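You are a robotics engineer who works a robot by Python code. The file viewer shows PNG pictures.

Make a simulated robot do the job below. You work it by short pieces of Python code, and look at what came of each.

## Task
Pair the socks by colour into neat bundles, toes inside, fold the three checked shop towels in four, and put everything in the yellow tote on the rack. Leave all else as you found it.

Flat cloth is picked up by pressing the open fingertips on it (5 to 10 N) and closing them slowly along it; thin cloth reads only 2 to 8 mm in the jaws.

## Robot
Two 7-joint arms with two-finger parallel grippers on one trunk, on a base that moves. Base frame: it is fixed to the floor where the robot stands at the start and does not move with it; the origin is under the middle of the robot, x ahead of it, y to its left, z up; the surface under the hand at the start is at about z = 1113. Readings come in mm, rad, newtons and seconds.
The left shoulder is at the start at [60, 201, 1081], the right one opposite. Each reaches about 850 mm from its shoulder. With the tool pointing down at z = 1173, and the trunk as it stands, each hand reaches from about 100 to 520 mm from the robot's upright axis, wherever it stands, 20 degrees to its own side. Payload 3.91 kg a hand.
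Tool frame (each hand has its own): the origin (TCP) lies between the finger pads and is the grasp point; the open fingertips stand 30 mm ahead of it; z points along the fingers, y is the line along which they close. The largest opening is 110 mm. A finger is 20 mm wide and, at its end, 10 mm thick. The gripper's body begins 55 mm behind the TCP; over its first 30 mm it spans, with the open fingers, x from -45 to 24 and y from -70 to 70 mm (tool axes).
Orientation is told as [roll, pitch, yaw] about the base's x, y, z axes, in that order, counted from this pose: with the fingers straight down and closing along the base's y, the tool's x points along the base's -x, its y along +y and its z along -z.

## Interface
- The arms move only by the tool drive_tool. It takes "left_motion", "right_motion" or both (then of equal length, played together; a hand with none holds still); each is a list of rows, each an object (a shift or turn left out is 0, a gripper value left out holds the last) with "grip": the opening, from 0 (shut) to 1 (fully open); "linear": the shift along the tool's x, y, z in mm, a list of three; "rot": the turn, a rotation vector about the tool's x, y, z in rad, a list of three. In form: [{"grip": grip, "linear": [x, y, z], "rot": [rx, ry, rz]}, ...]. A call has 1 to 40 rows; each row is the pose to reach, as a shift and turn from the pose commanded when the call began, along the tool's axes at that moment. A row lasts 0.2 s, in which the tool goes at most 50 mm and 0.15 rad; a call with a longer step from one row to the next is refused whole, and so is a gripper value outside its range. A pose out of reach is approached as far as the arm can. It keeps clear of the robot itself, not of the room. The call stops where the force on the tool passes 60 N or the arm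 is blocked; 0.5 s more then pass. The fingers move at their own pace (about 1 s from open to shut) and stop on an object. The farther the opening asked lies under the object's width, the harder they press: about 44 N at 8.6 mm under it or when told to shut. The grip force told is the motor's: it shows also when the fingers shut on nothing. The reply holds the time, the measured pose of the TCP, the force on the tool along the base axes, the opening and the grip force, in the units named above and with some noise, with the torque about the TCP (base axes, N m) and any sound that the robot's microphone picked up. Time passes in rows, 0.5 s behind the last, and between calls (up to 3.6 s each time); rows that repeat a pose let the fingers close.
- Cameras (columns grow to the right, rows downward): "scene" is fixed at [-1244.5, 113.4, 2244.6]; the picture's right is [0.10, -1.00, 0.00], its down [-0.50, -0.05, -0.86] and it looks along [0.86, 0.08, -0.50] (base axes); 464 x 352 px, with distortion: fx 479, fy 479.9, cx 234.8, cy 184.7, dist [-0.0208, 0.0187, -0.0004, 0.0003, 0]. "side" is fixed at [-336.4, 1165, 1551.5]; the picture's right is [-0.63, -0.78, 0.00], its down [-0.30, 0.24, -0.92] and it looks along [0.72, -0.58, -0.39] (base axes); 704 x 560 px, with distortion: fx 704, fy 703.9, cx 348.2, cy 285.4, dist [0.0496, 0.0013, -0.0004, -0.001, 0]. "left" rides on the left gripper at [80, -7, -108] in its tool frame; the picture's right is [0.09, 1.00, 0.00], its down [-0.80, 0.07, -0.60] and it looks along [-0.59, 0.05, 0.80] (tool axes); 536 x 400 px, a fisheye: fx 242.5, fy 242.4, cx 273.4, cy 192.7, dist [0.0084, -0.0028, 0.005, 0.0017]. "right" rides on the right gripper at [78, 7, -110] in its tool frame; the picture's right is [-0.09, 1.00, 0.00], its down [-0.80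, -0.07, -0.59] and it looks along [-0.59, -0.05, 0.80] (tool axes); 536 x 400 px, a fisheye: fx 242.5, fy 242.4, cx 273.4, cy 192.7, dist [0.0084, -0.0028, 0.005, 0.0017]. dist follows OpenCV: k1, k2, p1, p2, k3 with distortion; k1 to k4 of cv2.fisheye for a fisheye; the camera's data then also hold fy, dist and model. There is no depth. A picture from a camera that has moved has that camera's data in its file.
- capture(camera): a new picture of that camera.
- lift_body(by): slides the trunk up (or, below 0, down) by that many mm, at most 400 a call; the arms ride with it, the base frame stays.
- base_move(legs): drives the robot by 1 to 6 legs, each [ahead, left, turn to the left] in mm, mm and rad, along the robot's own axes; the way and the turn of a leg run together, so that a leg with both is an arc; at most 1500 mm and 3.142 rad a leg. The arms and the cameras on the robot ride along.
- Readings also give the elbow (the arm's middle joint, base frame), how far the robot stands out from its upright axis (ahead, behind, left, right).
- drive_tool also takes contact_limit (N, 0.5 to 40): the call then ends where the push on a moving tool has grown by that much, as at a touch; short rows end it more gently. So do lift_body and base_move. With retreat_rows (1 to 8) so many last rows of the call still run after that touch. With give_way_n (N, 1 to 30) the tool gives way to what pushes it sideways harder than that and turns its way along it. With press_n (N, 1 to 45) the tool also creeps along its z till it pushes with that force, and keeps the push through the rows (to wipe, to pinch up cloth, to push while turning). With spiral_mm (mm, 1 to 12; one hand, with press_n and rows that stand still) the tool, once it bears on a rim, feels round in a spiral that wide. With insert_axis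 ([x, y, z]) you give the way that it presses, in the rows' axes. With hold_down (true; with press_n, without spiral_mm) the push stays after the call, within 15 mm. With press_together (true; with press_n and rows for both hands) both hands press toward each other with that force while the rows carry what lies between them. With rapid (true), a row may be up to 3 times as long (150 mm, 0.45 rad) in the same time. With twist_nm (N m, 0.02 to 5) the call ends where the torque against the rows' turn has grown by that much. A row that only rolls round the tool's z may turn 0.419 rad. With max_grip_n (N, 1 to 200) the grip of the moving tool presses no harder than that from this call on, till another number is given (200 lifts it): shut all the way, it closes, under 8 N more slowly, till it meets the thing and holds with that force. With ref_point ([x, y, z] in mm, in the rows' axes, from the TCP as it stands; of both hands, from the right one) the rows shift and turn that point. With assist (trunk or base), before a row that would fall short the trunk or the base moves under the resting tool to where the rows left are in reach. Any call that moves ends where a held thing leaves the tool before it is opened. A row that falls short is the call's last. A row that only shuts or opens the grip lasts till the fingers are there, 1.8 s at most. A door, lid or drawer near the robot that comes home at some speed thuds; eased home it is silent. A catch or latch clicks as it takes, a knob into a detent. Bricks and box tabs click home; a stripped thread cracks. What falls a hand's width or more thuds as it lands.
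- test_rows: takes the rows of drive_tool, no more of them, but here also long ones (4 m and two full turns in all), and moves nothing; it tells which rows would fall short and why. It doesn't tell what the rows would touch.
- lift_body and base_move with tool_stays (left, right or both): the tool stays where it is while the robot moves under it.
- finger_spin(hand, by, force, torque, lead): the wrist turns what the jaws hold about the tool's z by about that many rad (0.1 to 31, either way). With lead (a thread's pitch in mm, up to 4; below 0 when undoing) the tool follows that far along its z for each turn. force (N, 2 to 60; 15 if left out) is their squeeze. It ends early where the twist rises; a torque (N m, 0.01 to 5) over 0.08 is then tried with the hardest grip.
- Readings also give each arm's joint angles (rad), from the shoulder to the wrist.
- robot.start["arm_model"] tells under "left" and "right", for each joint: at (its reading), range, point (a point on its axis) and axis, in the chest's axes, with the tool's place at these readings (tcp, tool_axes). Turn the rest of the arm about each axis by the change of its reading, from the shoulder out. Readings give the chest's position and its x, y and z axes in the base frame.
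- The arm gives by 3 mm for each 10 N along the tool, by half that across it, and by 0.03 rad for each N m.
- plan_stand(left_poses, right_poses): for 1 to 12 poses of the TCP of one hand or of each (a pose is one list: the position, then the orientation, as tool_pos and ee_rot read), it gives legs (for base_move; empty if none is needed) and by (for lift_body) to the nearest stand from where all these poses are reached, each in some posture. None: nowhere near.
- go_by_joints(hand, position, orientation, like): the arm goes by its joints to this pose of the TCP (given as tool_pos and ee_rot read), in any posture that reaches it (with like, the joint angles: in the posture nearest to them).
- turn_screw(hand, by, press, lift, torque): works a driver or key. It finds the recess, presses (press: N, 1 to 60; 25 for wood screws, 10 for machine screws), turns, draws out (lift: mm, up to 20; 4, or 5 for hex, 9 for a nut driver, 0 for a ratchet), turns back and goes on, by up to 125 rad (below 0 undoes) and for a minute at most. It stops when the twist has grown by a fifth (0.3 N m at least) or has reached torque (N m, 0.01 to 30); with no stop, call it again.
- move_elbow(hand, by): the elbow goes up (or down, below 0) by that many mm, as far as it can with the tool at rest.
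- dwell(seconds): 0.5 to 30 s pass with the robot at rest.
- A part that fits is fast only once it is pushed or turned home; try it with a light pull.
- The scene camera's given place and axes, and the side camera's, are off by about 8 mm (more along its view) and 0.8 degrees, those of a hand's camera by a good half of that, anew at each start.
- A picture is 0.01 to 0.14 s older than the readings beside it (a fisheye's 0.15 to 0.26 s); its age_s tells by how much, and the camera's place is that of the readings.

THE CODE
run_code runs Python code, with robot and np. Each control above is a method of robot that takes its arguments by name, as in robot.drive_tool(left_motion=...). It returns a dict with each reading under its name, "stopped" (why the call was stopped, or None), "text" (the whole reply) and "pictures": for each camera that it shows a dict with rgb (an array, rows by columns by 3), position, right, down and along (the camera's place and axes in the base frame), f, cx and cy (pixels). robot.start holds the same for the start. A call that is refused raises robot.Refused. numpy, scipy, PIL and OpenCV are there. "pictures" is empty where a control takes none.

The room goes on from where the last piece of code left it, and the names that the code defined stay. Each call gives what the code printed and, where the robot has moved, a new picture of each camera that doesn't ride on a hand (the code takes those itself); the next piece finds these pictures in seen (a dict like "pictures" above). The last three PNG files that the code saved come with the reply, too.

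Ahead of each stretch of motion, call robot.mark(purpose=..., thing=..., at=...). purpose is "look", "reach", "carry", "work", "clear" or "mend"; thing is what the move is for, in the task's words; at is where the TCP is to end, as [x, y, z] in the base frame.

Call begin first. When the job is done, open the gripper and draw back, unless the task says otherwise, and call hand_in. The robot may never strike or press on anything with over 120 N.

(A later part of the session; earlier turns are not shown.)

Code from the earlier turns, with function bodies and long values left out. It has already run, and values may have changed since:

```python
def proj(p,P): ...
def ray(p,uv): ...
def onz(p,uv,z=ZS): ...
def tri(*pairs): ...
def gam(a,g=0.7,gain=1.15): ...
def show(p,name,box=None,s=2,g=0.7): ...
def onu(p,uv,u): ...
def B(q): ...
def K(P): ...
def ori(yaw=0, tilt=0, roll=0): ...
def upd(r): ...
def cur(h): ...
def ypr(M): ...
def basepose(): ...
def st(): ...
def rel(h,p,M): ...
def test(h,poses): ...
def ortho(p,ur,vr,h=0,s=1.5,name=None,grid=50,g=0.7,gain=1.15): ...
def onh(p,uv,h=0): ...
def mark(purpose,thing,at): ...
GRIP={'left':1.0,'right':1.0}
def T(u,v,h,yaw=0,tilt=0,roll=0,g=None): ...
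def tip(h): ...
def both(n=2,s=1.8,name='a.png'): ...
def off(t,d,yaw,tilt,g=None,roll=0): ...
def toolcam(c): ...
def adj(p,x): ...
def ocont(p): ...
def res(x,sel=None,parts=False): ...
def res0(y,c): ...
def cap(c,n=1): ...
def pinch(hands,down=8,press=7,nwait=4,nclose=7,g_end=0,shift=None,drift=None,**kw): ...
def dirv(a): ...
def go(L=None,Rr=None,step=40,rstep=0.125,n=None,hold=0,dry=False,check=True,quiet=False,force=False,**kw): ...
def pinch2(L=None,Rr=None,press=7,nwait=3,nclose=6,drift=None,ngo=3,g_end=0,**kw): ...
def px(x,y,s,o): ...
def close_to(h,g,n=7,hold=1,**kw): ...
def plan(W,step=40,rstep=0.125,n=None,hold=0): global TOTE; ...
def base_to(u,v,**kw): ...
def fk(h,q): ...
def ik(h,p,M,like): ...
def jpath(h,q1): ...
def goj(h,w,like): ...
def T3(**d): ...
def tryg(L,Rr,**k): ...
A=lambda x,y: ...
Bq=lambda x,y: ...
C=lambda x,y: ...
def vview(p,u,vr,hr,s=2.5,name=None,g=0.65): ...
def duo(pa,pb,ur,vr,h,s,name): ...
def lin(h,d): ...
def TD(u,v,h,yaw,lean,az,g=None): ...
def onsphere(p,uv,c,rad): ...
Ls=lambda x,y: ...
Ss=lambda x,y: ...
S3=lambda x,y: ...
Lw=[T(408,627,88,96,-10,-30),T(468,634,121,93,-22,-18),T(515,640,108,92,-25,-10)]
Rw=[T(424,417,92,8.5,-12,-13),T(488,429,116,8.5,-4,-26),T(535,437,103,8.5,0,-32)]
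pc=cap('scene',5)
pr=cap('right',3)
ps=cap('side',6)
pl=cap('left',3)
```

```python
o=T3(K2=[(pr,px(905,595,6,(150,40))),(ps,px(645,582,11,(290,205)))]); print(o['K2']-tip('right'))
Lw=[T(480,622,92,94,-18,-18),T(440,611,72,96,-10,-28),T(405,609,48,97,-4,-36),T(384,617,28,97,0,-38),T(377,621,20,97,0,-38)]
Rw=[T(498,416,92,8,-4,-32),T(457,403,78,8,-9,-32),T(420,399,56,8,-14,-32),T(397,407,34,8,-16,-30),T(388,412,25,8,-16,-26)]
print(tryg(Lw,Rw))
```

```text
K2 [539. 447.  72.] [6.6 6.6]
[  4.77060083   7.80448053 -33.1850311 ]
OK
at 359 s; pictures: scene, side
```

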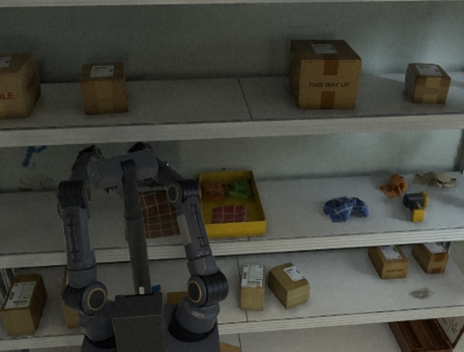

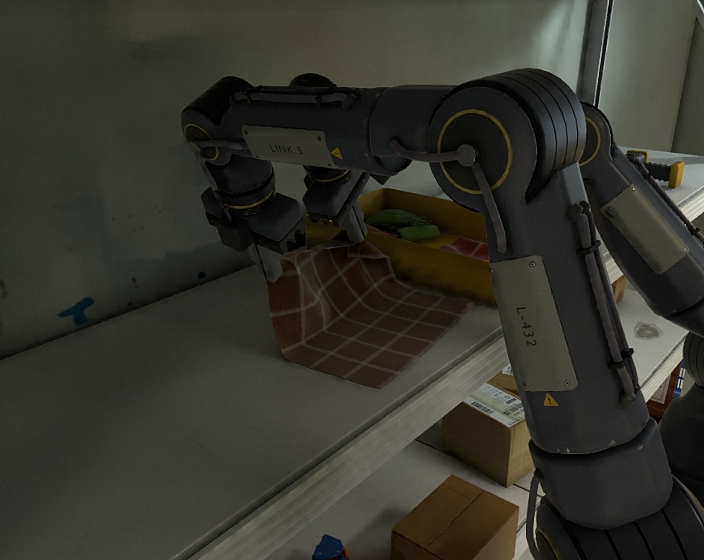

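```python
Rw=[T(498,414,92,8,-4,-32),T(457,393,78,8,-9,-32),T(420,382,55,8,-13,-32),T(398,381,35,8,-15,-32),T(390,397,28,8,-16,-30),T(387,412,22,8,-16,-26)]
Lw=[T(480,618,92,94,-18,-18),T(440,600,72,96,-10,-28),T(405,590,48,97,-4,-36),T(385,590,30,97,0,-38),T(379,606,24,97,0,-38),T(376,621,19,97,0,-38)]
mark('work','brown checked towel',(375,515,48))
r=go(Lw,Rw,step=16)
P=both()
duo(P['left'],P['right'],(300,580),(300,680),3,2.5,'b.png')
pc=cap('scene',5); show(pc,'c.png',(115,180,215,255),12,g=0.6)
```

```text
left tcp [357.  619.8  42. ] ytr [ 96.9   0.1 -37.9] gap 2.1 gf 24.5 F [ 0.1 -0.4 -0.3] elbow [-18. 712. 361.] q [-1.91  0.42 -1.41  2.2  -0.52  0.55  2.57]
right tcp [392.8 423.5  46.1] ytr [  8.2 -16.  -26.3] gap 2.1 gf 27.9 F [-0.6 -0.3  0.6] elbow [204. 324. 314.] q [-0.5   0.64  0.09  1.44 -0.6   1.75  0.53]
base [-3.56560e+01  5.28488e+02 -2.00000e-03] t 362.5 trunk [-583.0, 7.0] stopped None
at 363 s; pictures: scene, side, a.png, b.png, c.png
```

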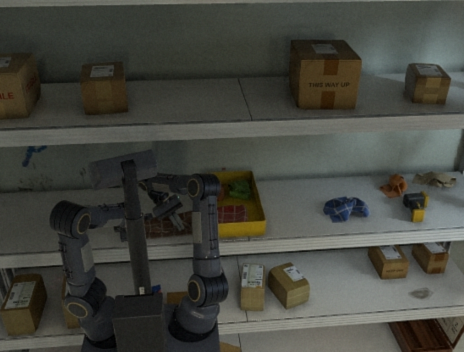

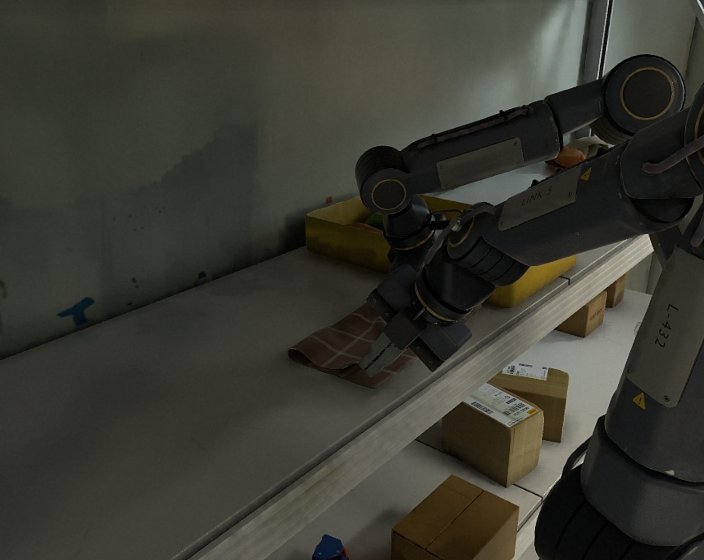

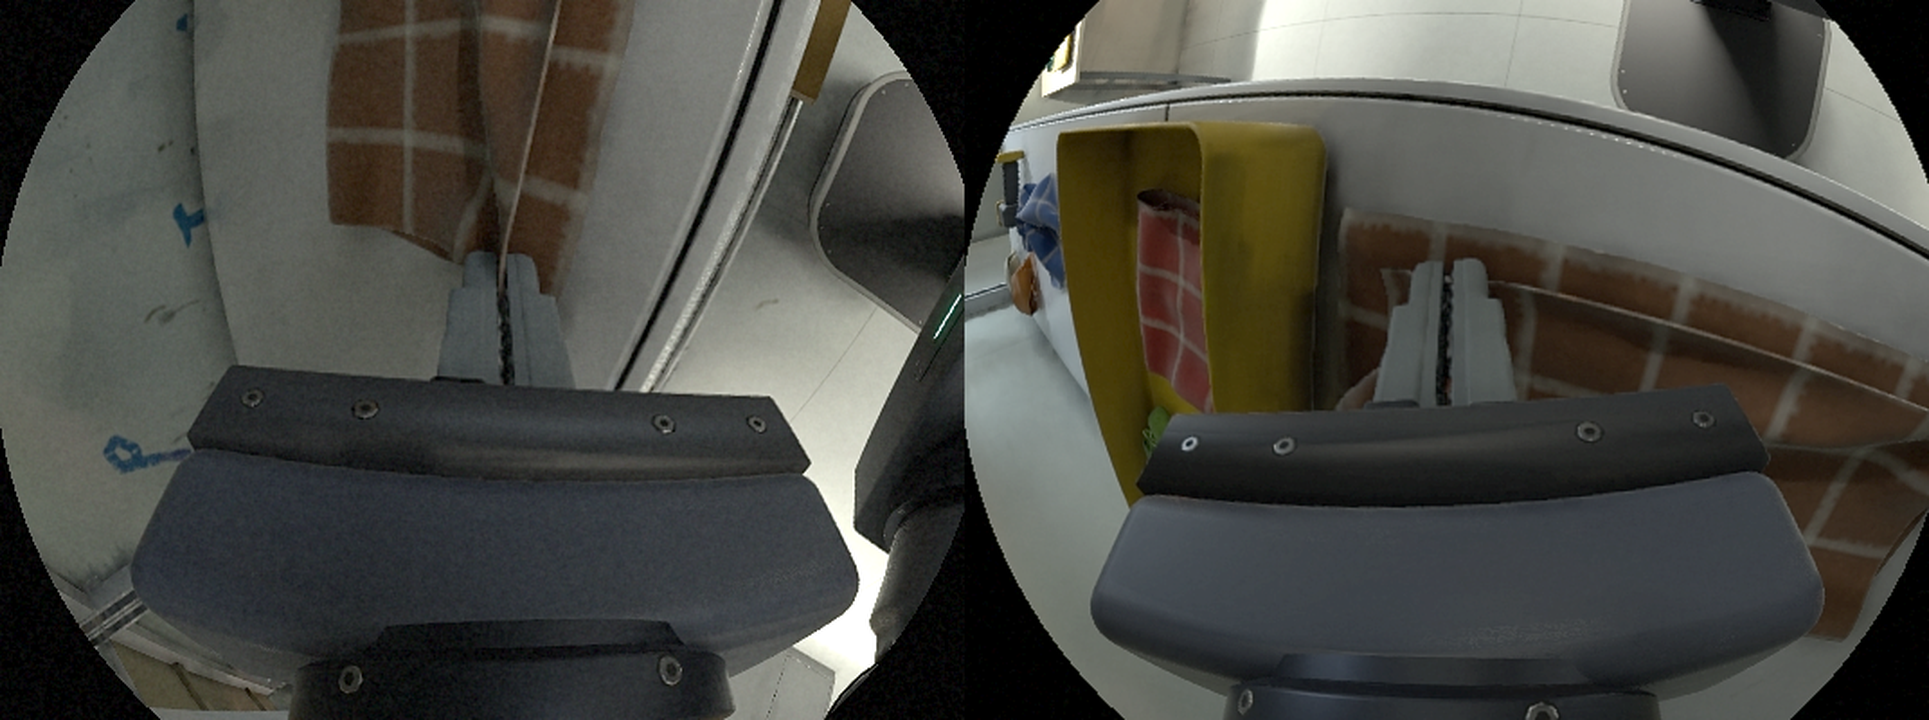

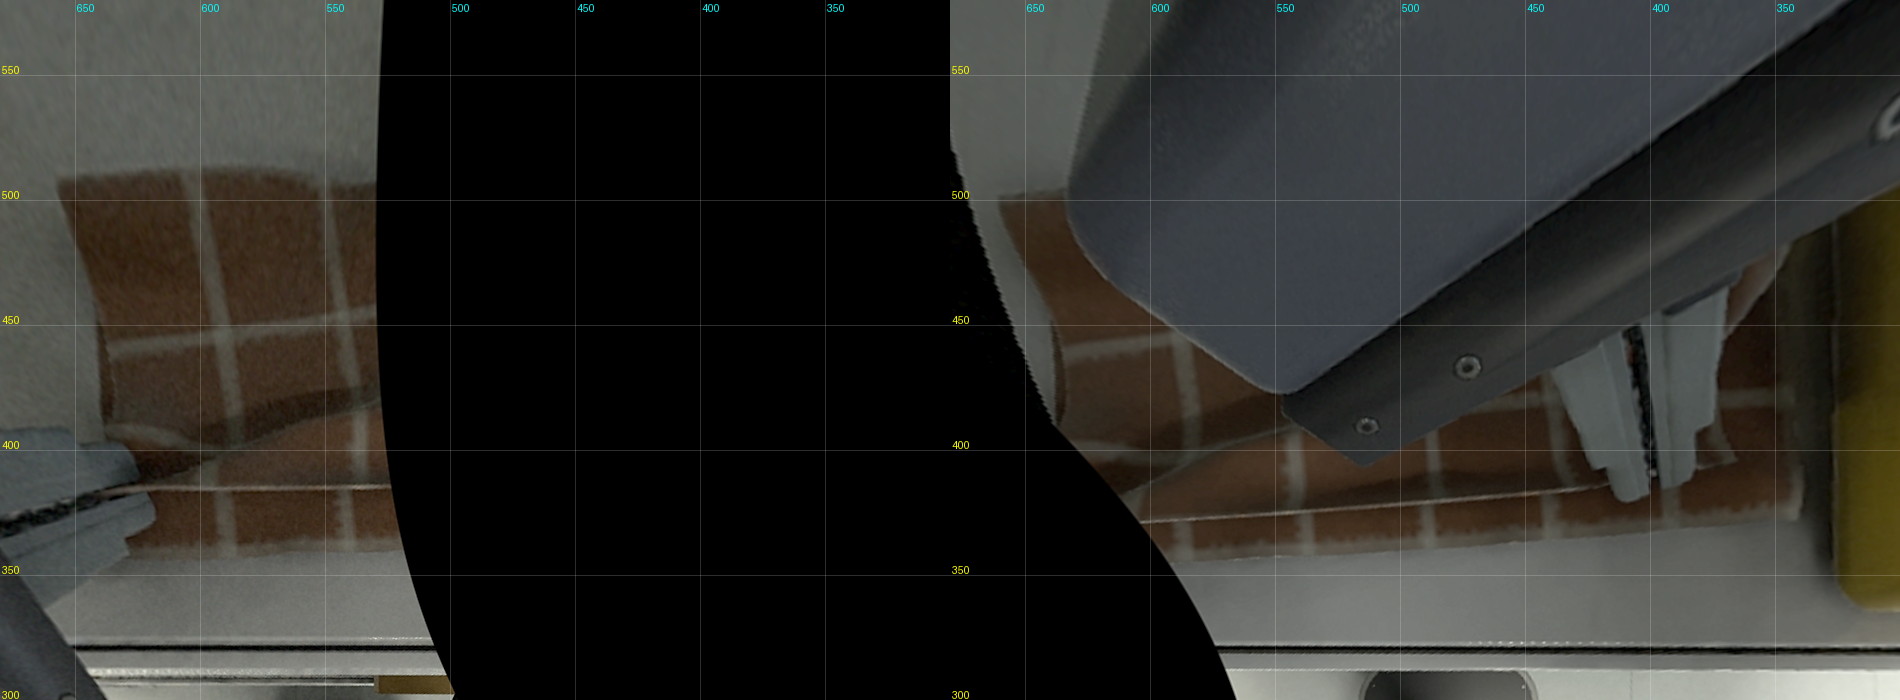

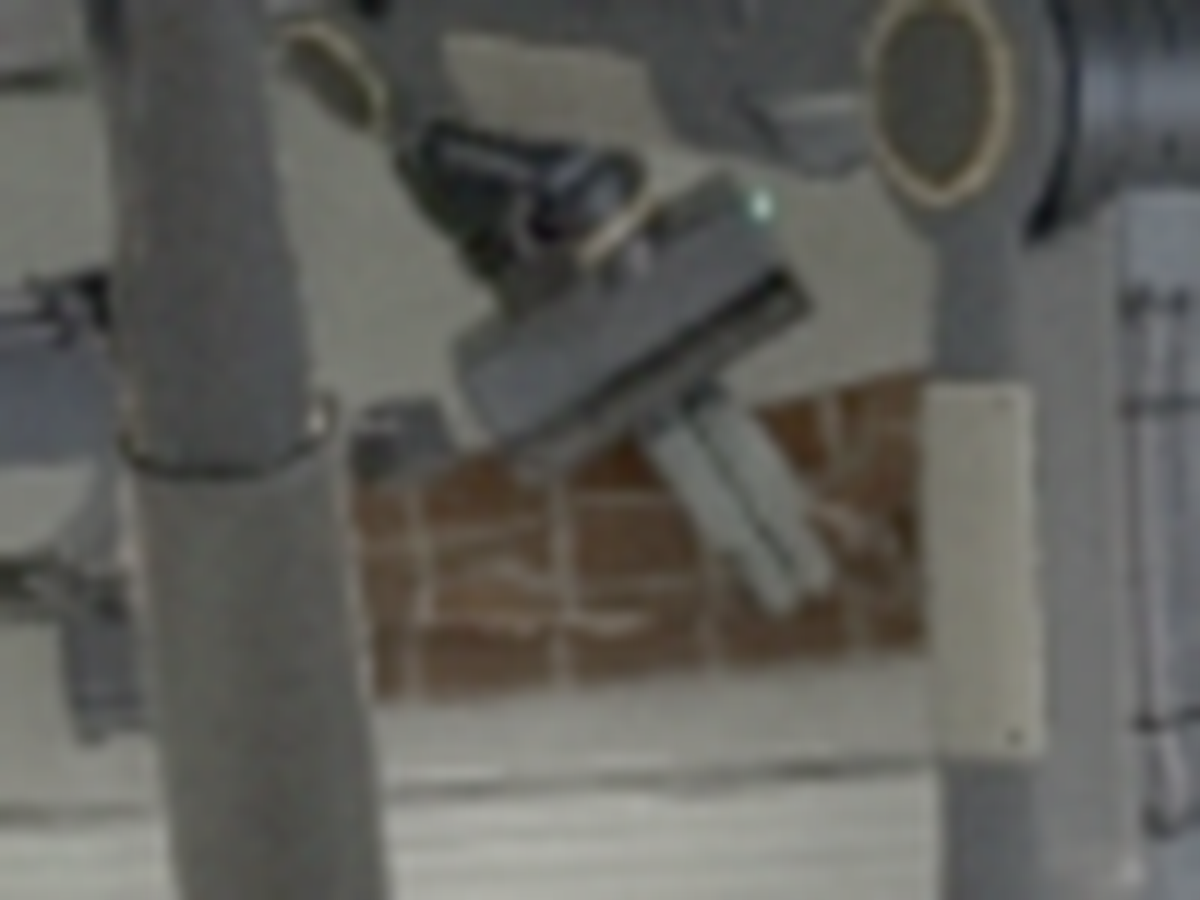

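```python
r=go([T(376,622,11,94,0,-38)],[T(377,410,14,5,-16,-10),T(372,407,8,3.5,-16,0)],n=5,quiet=True)
er=np.array([0.055,-0.998,0])
Lr=[dict(linear=lin('left',(0,0,-2)),grip=0.)]*10
Rr_=[dict(linear=lin('right',(0,0,-2)),grip=0.)]*3+[dict(linear=lin('right',er*24*i/6+np.array([0,0,-2])),grip=48/110*i/6) for i in range(1,7)]; Rr_.append(Rr_[-1])
r=upd(robot.drive_tool(left_motion=Lr,right_motion=Rr_,press_n=3)); GRIP['right']=48/110; st(); print(tip('left'),tip('right'))
P=both()
duo(P['left'],P['right'],(300,580),(300,680),3,2.5,'b.png')
pc=cap('scene',5); show(pc,'c.png',(115,180,215,255),12,g=0.6)
```

```text
left tcp [358.9 619.5  31.6] ytr [ 94.1   0.2 -38.2] gap 1.8 gf 24.5 F [-0.3 -0.5  2. ] elbow [-12. 711. 361.] q [-1.86  0.42 -1.39  2.23 -0.54  0.48  2.54]
right tcp [381.1 382.9  34.8] ytr [  3.2 -16.    0.3] gap 47.6 gf 0.0 F [-0.3 -0.1  0.6] elbow [169. 252. 324.] q [-0.23  0.45  0.1   1.56 -0.28  1.53  0.39]
base [-3.56560e+01  5.28488e+02 -2.00000e-03] t 366.3 trunk [-583.0, 7.0] stopped None
[377.4480267  620.9244792    8.02975575] [372.87082938 382.55168645   5.9604211 ]
at 366 s; pictures: scene, side, a.png, b.png, c.png
```

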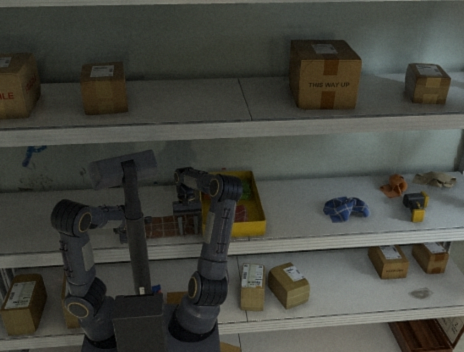

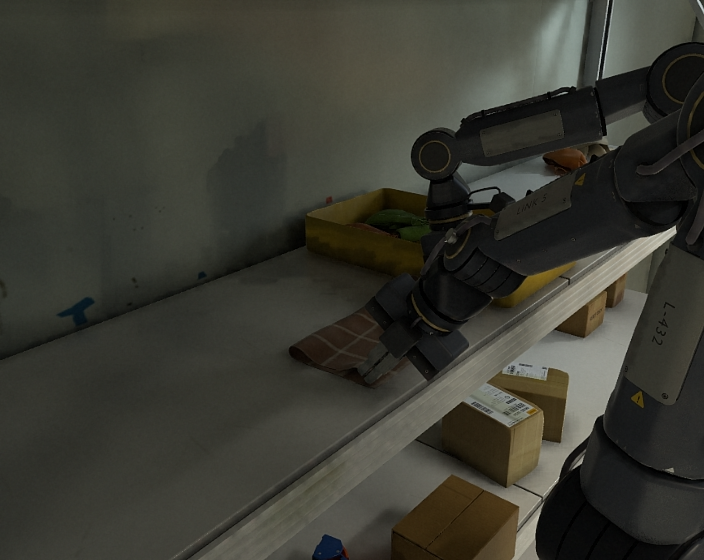

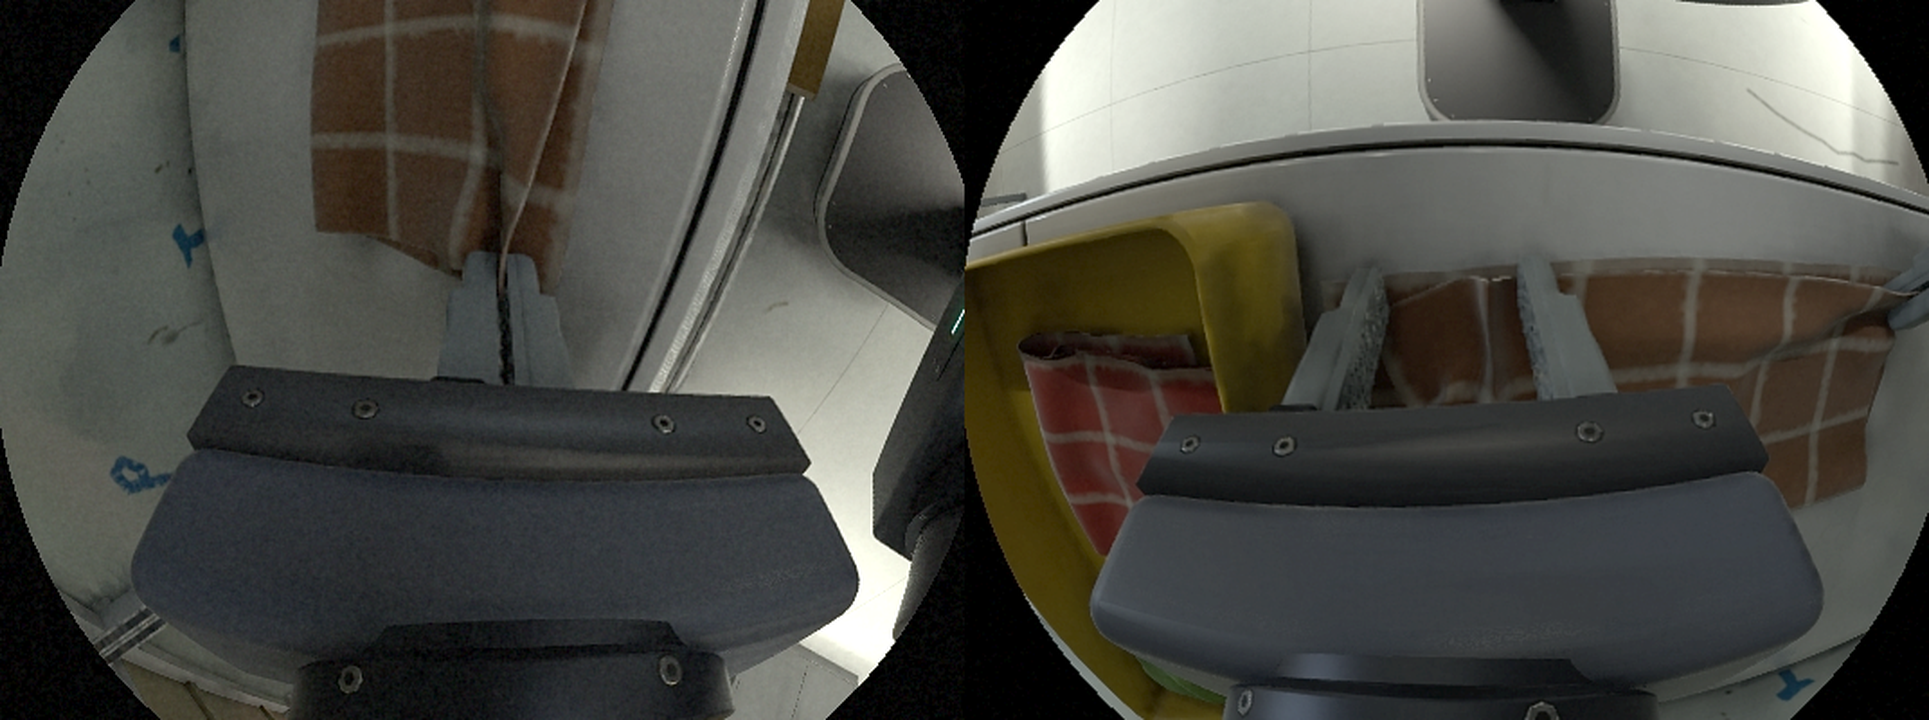

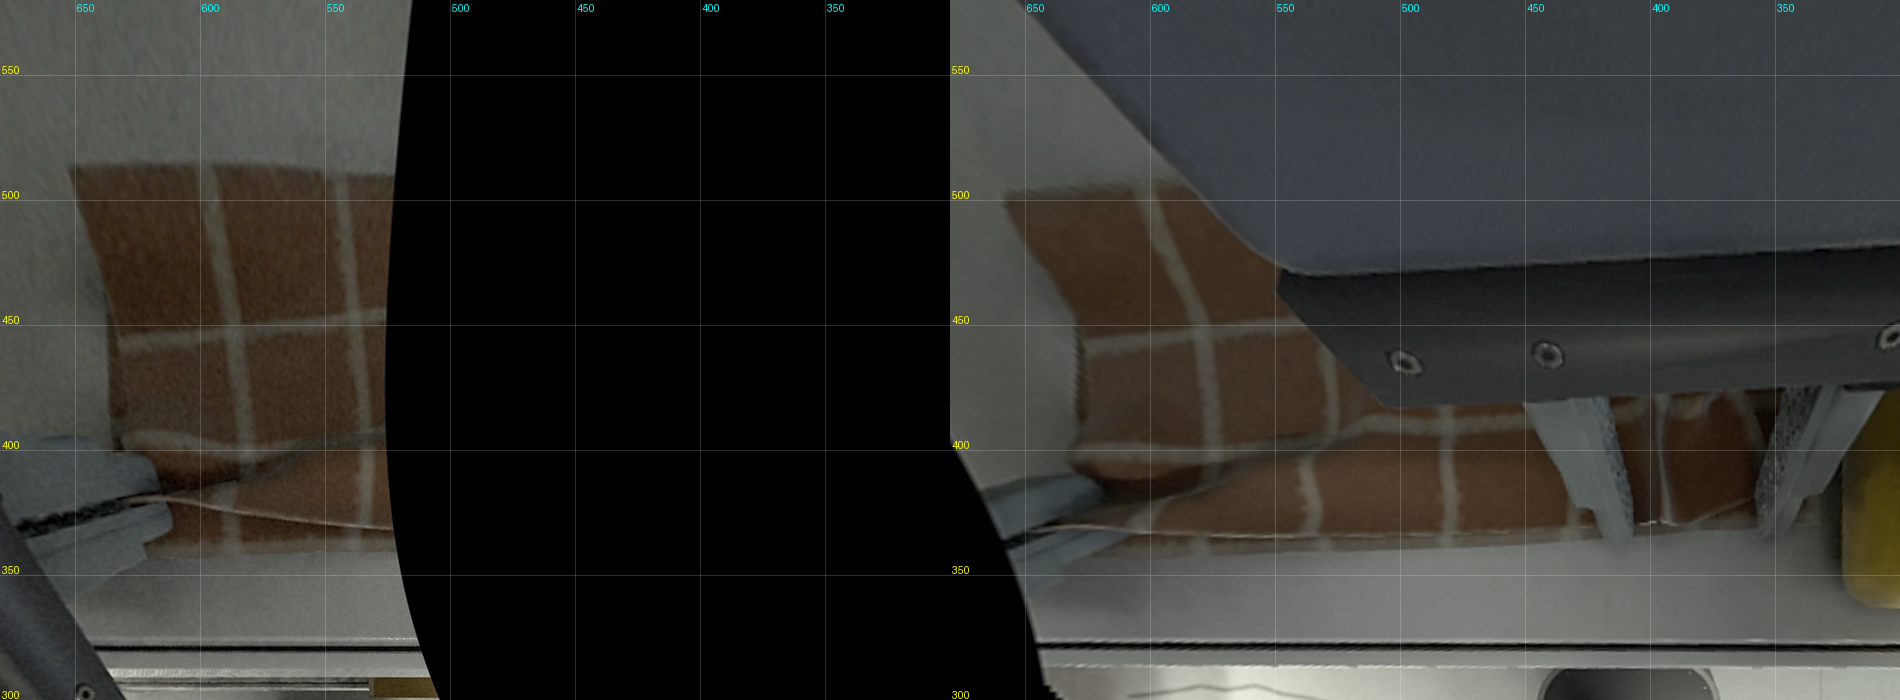

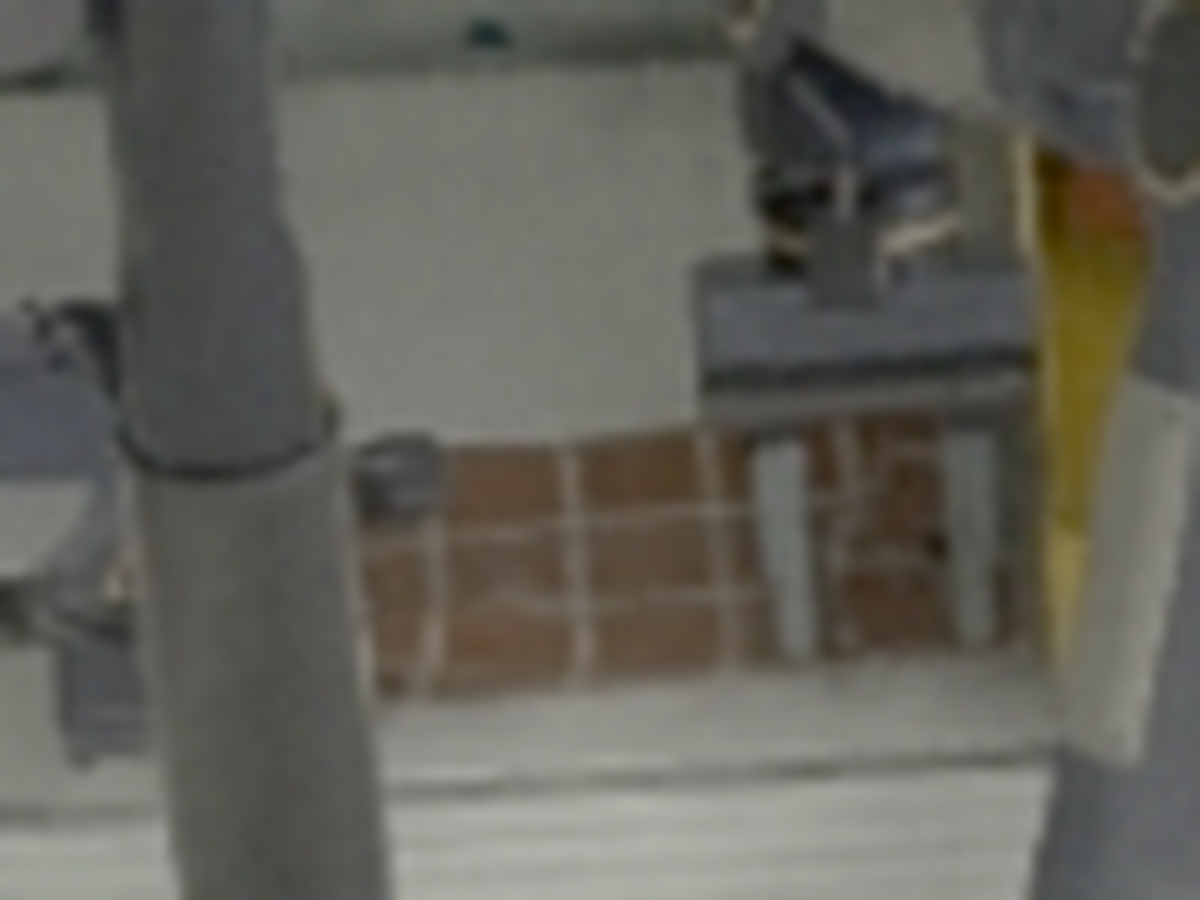

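```python
mark('clear','brown checked towel',(400,520,100))
Lw=[T(377,622,13,94,0,-38,g=11),T(371,622,19,94,0,-38,g=18),T(358,622,40,96,0,-32,g=22),T(385,605,80,120,0,-14,g=35),T(455,550,85,155,5,0,g=50),T(492,495,62,183,12,0,g=58)]
Rw=[T(373,383,10,3.5,-16,0,g=48),T(373,384,22,3.5,-14,0,g=48),T(373,388,45,3.5,-8,0,g=50),T(372,410,65,3.5,4,0,g=54),T(376,450,65,3.5,11,0,g=58),T(382,482,55,3.5,13,0,g=58)]
print(tryg(Lw,Rw))
```

```text
left hand would fall short: row 17, 18, 19 (row 17: joint 6, 7 at its end (1 is at the shoulder); short by 15.0 mm and 0.105 rad;
at 366 s; pictures: scene, side
```

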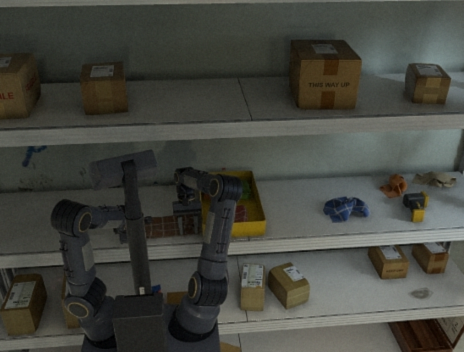

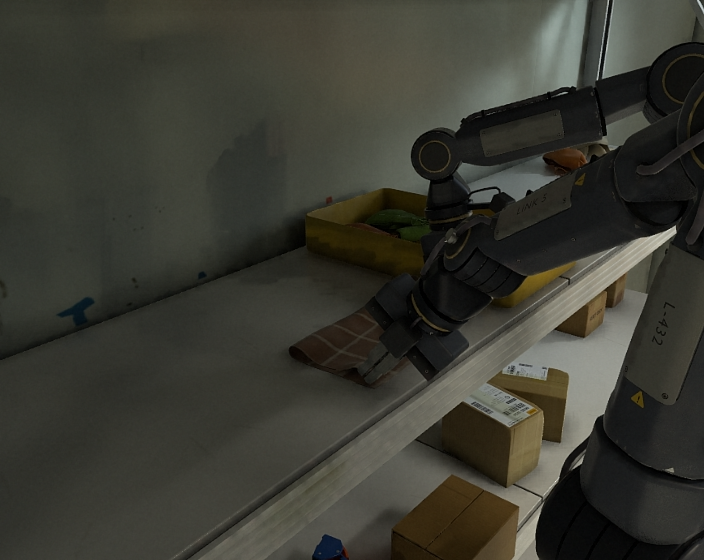

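```python
print(robot.test_rows(**plan({'left':Lw,'right':Rw}))['text'])
print('left alone',tryg(Lw,None))
for tl,rl,tr,rr in((5,0,20,0),(0,0,22,0),(5,8,18,0),(0,10,22,8),(5,10,20,10)):
    L2=Lw[:4]+[T(455,555,80,155,tl*0.5,rl*0.5,g=50),T(492,495,55,183,tl,rl,g=58)]
    R2=Rw[:3]+[T(372,410,65,3.5,tr*0.4,0,g=54),T(376,450,65,3.5,tr*0.9,rr,g=58),T(382,482,50,3.5,tr,rr,g=58)]
    print(tl,rl,tr,rr,tryg(L2,R2))
```

```text
left hand would fall short: row 17, 18, 19 (row 17: joint 6, 7 at its end (1 is at the shoulder); short by 15.0 mm and 0.105 rad; another posture of the arm reaches the last pose; with assist the robot looks for a place from which the rows are in reach)
left alone left hand would fall short: row 17, 18, 19 (row 17: joint 6, 7 at its end (1 is at the shoulder); short by 15.0 mm and 0.105 rad; 
5 0 20 0 left hand would fall short: row 16, 17, 18, 19 (row 16: the arm would meet the other arm; short by 6.0 mm and 0.035 rad; another p
0 0 22 0 left hand would fall short: row 16, 17, 18, 19 (row 16: the arm would meet the other arm; short by 4.0 mm and 0.035 rad; another p
5 8 18 0 left hand would fall short: row 17, 18, 19 (row 17: the arm would meet the other arm; short by 14.0 mm and 0.087 rad; another post
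0 10 22 8 left hand would fall short: row 18, 19 (row 18: the arm would meet the other arm; short by 11.0 mm and 0.07 rad; another posture o
5 10 20 10 left hand would fall short: row 18, 19 (row 18: joint 7 at its end (1 is at the shoulder); short by 13.0 mm and 0.087 rad; another
at 366 s; pictures: scene, side
```

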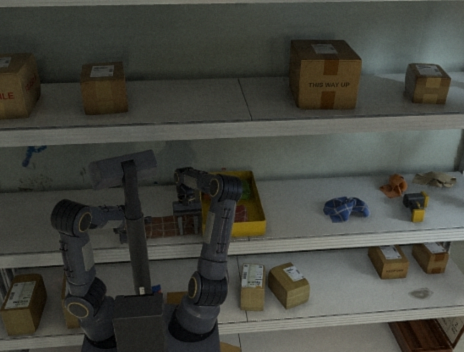

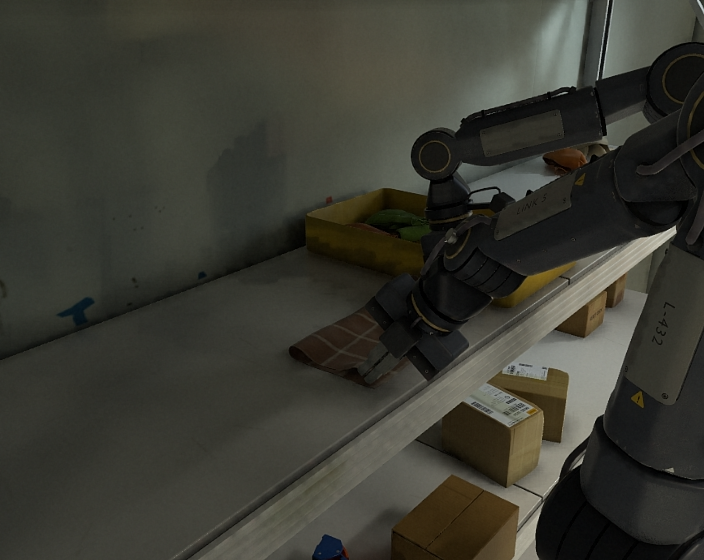

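```python
L2=Lw[:3]+[T(385,620,75,120,0,-14,g=35),T(460,590,80,160,3,0,g=50)]
R2=Rw[:3]+[T(370,405,62,3.5,4,0,g=54),T(372,440,66,3.5,11,0,g=58)]
print(tryg(L2,R2))
r=go(L2,R2,step=22)
P=both()
pc=cap('scene',5); duo(P['right'],cap('side',3),(300,580),(300,680),3,2.5,'b.png')
ortho(P['left'],(300,580),(300,680),h=3,s=2.5,name='c.png')
```

```text
OK
left tcp [462.3 590.  109.5] ytr [1.602e+02 3.100e+00 1.000e-01] gap 50.2 gf 0.1 F [-0.4  0.1 -0.4] elbow [159. 607. 313.] q [-1.02  0.83 -1.12  1.14  0.36  1.63  2.86]
right tcp [365.9 440.   95.4] ytr [ 3.5 10.9 -0.2] gap 58.5 gf 0.0 F [-0.6 -0.2  0.2] elbow [ 90. 239. 347.] q [-0.43  0.21  0.19  1.74 -0.45  1.26  0.67]
base [-3.56560e+01  5.28488e+02 -2.00000e-03] t 371.2 trunk [-583.0, 7.0] stopped None
at 371 s; pictures: scene, side, a.png, b.png, c.png
```

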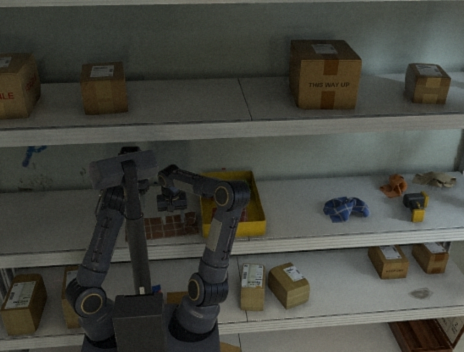

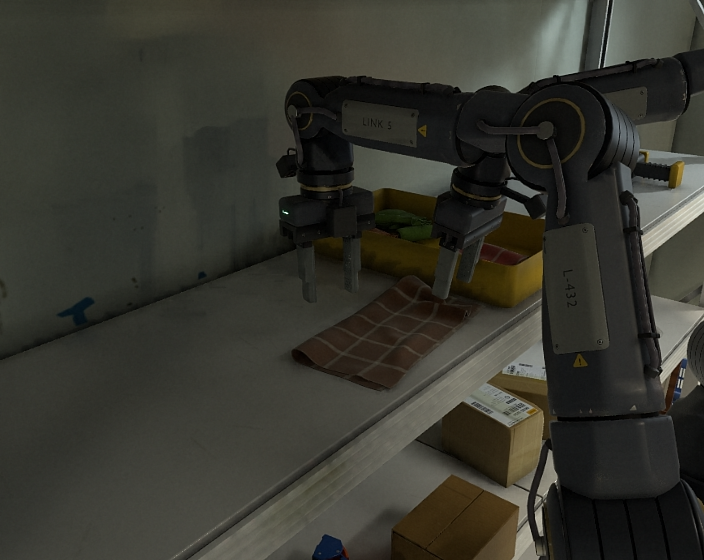

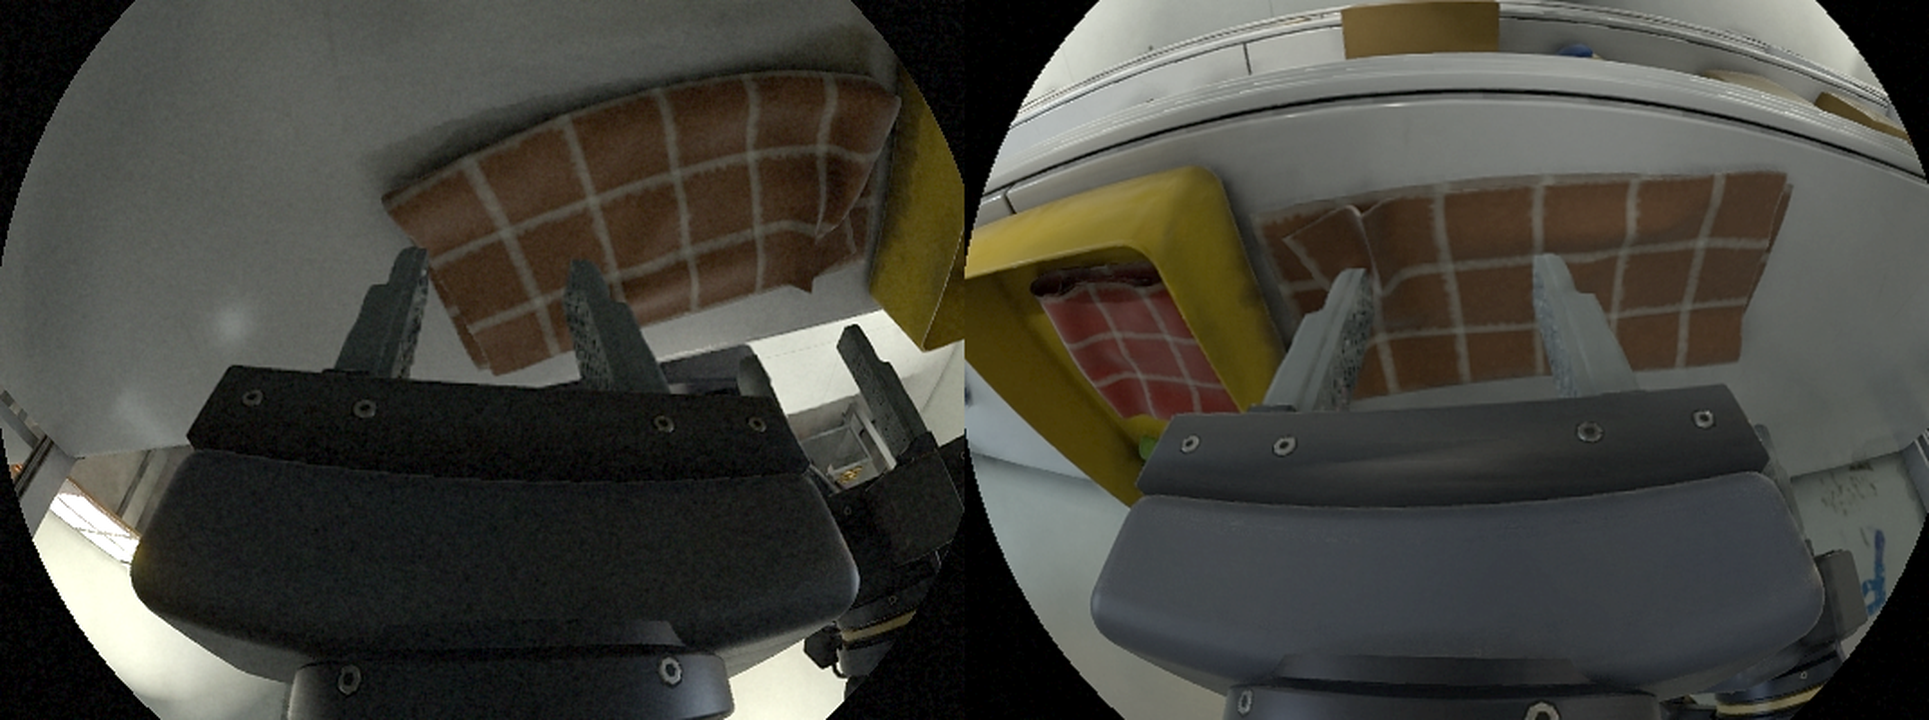

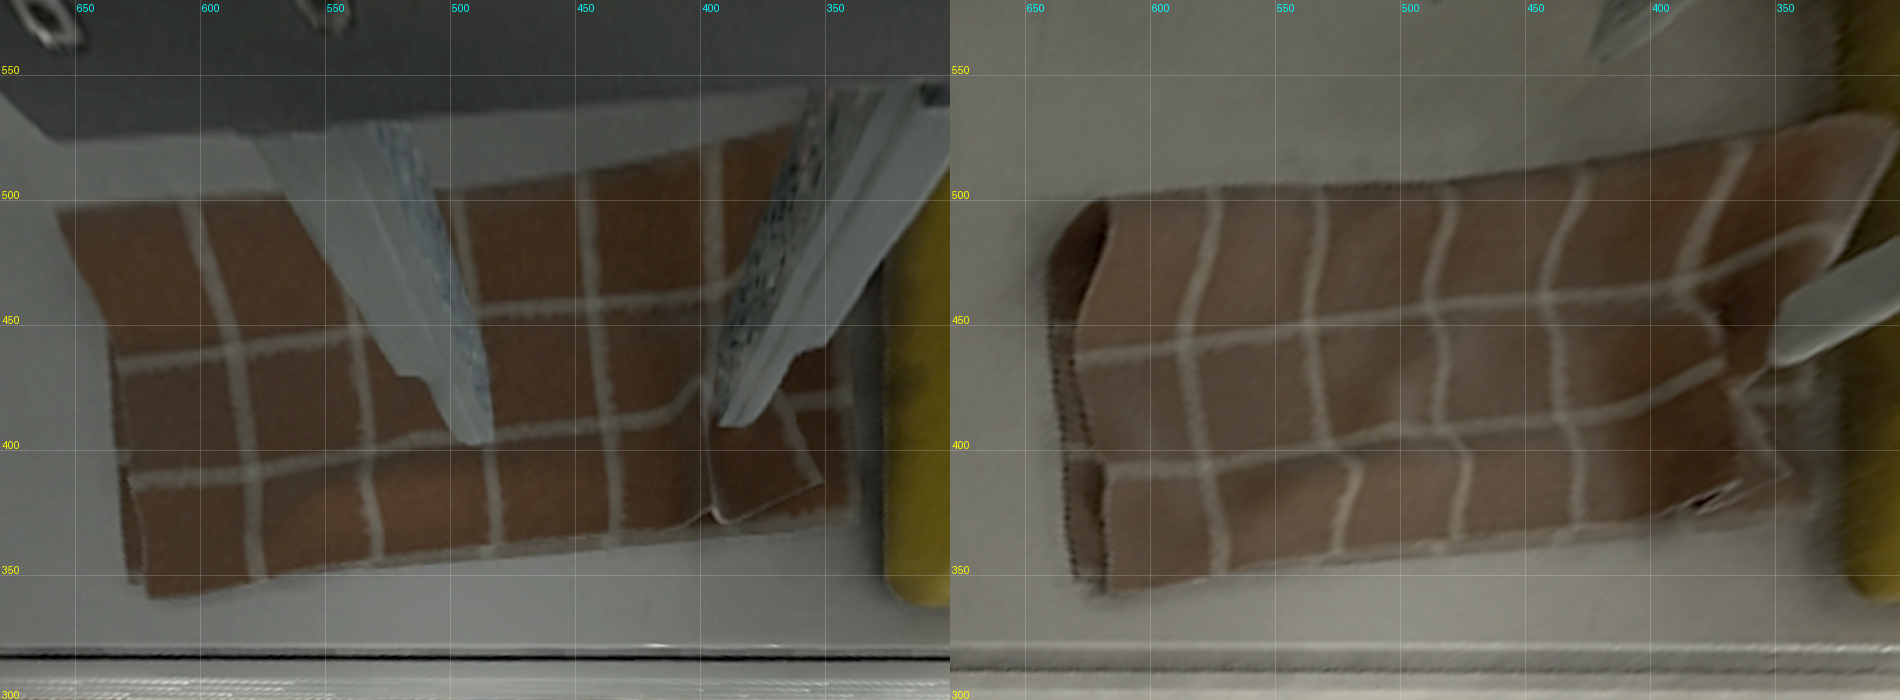

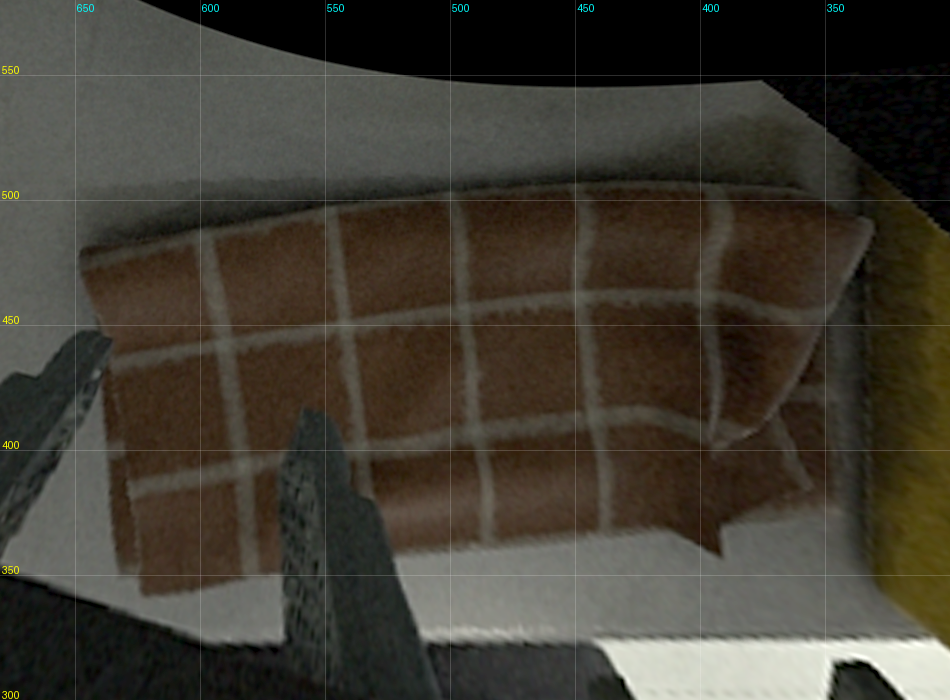

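```python
for tn,tf in((16,10),(20,8),(22,12),(14,14)):
    L2=[T(435,635,80,115,2,0,g=52),T(392,625,76,55,8,0,g=55),T(378,550,62,14,tn*0.9,0,g=58),T(384,487,38,5,tn,0,g=60)]
    R2=[T(420,412,76,50,4,0,g=58),T(472,412,76,112,0,0,g=58),T(494,450,64,165,tf*0.7,0,g=60),T(483,495,40,185,tf,0,g=60)]
    print(tn,tf,tryg(L2,R2,rstep=0.145), '|', tryg(L2+[T(386,487,3,5,tn,0,g=60)],R2+[T(481,495,3,185,tf,0,g=60)],rstep=0.145))
```

```text
16 10 right hand would fall short: row 27 (row 27: the arm would meet the other arm; short by 1.0 mm and 0.646 rad; another posture of t | right hand would fall short: row 29 (row 29: the arm would meet the other arm; short by 2.0 mm and 0.646 rad; another posture of t
20 8 right hand would fall short: row 26 (row 26: the arm would meet the other arm; short by 1.0 mm and 0.611 rad; another posture of t | right hand would fall short: row 29, 30, 31 (row 29: the arm would meet the other arm; short by 1.0 mm and 0.559 rad; another post
22 12 right hand would fall short: row 27 (row 27: the arm would meet the other arm; short by 1.0 mm and 0.593 rad; another posture of t | right hand would fall short: row 29, 30, 31 (row 29: the arm would meet the other arm; short by 1.0 mm and 0.559 rad; another post
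14 14 right hand would fall short: row 27 (row 27: the arm would meet the other arm; short by 1.0 mm and 0.646 rad; another posture of t | right hand would fall short: row 29, 30, 31 (row 29: the arm would meet the other arm; short by 2.0 mm and 0.646 rad; another post
at 371 s; pictures: scene, side
```

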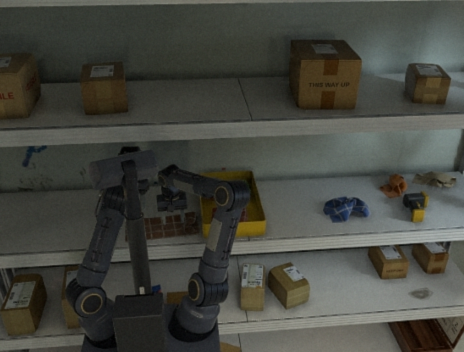

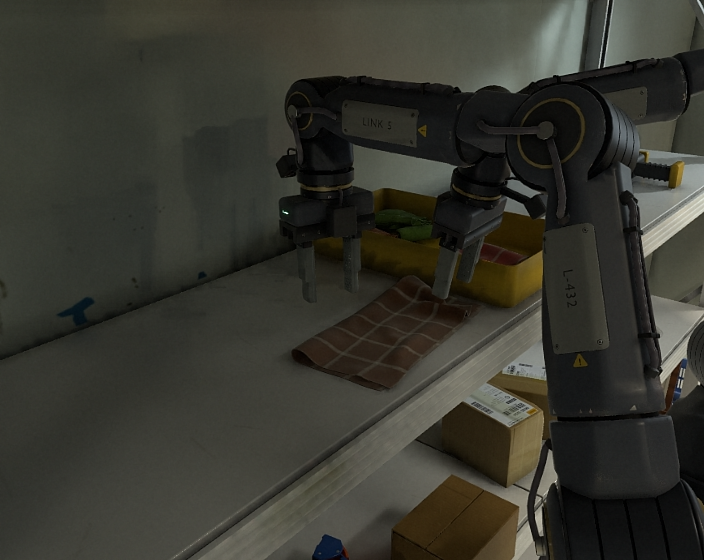

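```python
def pair(dv,du,tn,tf,h=3):
    L2=[T(435+du,635+dv,80,115,2,0,g=52),T(392+du,625+dv,76,55,8,0,g=55),T(378+du,550+dv,62,14,tn*0.9,0,g=58),T(384+du,487+dv,38,5,tn,0,g=60),T(386+du,487+dv,h,5,tn,0,g=60)]
    R2=[T(420+du,412+dv*0.3,76,50,4,0,g=58),T(472+du,412+dv*0.6,76,112,0,0,g=58),T(494+du,450+dv,64,165,tf*0.7,0,g=60),T(483+du,495+dv,40,185,tf,0,g=60),T(481+du,495+dv,h,185,tf,0,g=60)]
    try: return robot.test_rows(**plan({'left':L2,'right':R2},rstep=0.145,step=45))['text'][:170]
    except Exception as e: return str(e)[:100]
for dv in(60,120,180):
    for tn,tf in((16,8),(22,8),(28,4)):
        print(dv,tn,tf,pair(dv,-30,tn,tf))
```

```text
60 16 8 right hand would fall short: row 28 (row 28: the arm would meet the other arm; short by 2.0 mm and 0.628 rad; no clear posture reaches the last pose from here; it does wi
60 22 8 right hand would fall short: row 28, 29, 30 (row 28: the arm would meet the other arm; short by 1.0 mm and 0.559 rad; no clear posture reaches the last pose from here; it
60 28 4 right hand would fall short: row 28, 29, 30 (row 28: the arm would meet the other arm; short by 1.0 mm and 0.489 rad; no clear posture reaches the last pose from here; it
120 16 8 right hand would fall short: row 28, 29, 30 (row 28: the arm would meet the other arm; short by 2.0 mm and 0.646 rad; no clear posture reaches the last pose from here; it
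120 22 8 right hand would fall short: row 28, 29, 30 (row 28: the arm would meet the other arm; short by 1.0 mm and 0.593 rad; no clear posture reaches the last pose from here; it
120 28 4 right hand would fall short: row 28, 29, 30 (row 28: the arm would meet the other arm; short by 1.0 mm and 0.524 rad; no clear posture reaches the last pose from here; it
180 16 8 right hand would fall short: row 28, 29, 30 (row 28: the arm would meet the other arm; short by 2.0 mm and 0.663 rad; no clear posture reaches the last pose from here; it
180 22 8 right hand would fall short: row 28, 29, 30 (row 28: the arm would meet the other arm; short by 1.0 mm and 0.611 rad; no clear posture reaches the last pose from here; it
180 28 4 right hand would fall short: row 28, 29, 30 (row 28: the arm would meet the other arm; short by 1.0 mm and 0.559 rad; no clear posture reaches the last pose from here; it
at 371 s; pictures: scene, side
```

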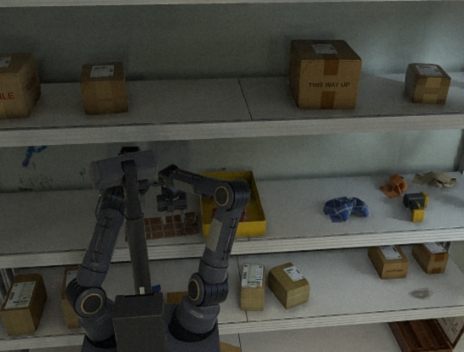

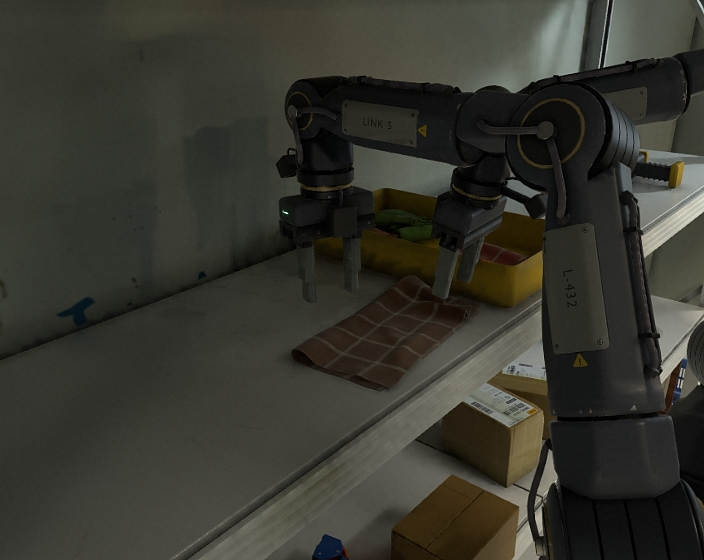

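```python
def pair2(un,uf,tn,tf,yn=5,yf=185,dv=0,g=60,full=False):
    L2=[T(435,660,80,115,2,0,g=52),T(un,660,76,55,8,0,g=55),T(un,570+dv,62,yn,tn,0,g=g),T(un,487+dv,38,yn,tn,0,g=g),T(un,487+dv,3,yn,tn,0,g=g)]
    R2=[T(420,400,76,50,4,0,g=58),T(uf,400,76,112,0,0,g=58),T(uf,420+dv,64,yf,tf,0,g=g),T(uf,495+dv,40,yf,tf,0,g=g),T(uf,495+dv,3,yf,tf,0,g=g)]
    rows={'left_motion':[rel('left',w[0],w[1]) for w in L2],'right_motion':[rel('right',w[0],w[1]) for w in R2]}
    for k,W in(('left_motion',L2),('right_motion',R2)):
        for rw,w in zip(rows[k],W): rw['grip']=float(w[2])
    t=robot.test_rows(**rows)['text']; return t if full else t[:140]
for un,uf,tn,tf in((386,481,16,8),(376,491,16,8),(360,500,16,8),(340,510,16,8),(386,481,35,10),(386,481,30,20),(380,490,25,15)):
    print(un,uf,tn,tf,pair2(un,uf,tn,tf))
```

```text
386 481 16 8 left hand would fall short: row 4 (row 4: the arm would meet the other arm; short by 64.0 mm and 0.0 rad; the last pose is in reach with the
376 491 16 8 left hand would fall short: row 4 (row 4: the arm would meet the other arm; short by 65.0 mm and 0.0 rad; the last pose is in reach with the
360 500 16 8 left hand would fall short: row 4 (row 4: the arm would meet the other arm; short by 65.0 mm and 0.0 rad; no clear posture reaches the last 
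340 510 16 8 left hand would fall short: row 4 (row 4: the arm would meet the other arm; short by 76.0 mm and 0.0 rad; no clear posture reaches the last 
386 481 35 10 left hand would fall short: row 4 (row 4: the arm would meet the other arm; short by 68.0 mm and 0.0 rad; the last pose is in reach with the
386 481 30 20 left hand would fall short: row 4 (row 4: the arm would meet the other arm; short by 79.0 mm and 0.0 rad; the last pose is in reach with the
380 490 25 15 left hand would fall short: row 4 (row 4: the arm would meet the other arm; short by 66.0 mm and 0.0 rad; the last pose is in reach with the
at 371 s; pictures: scene, side
```

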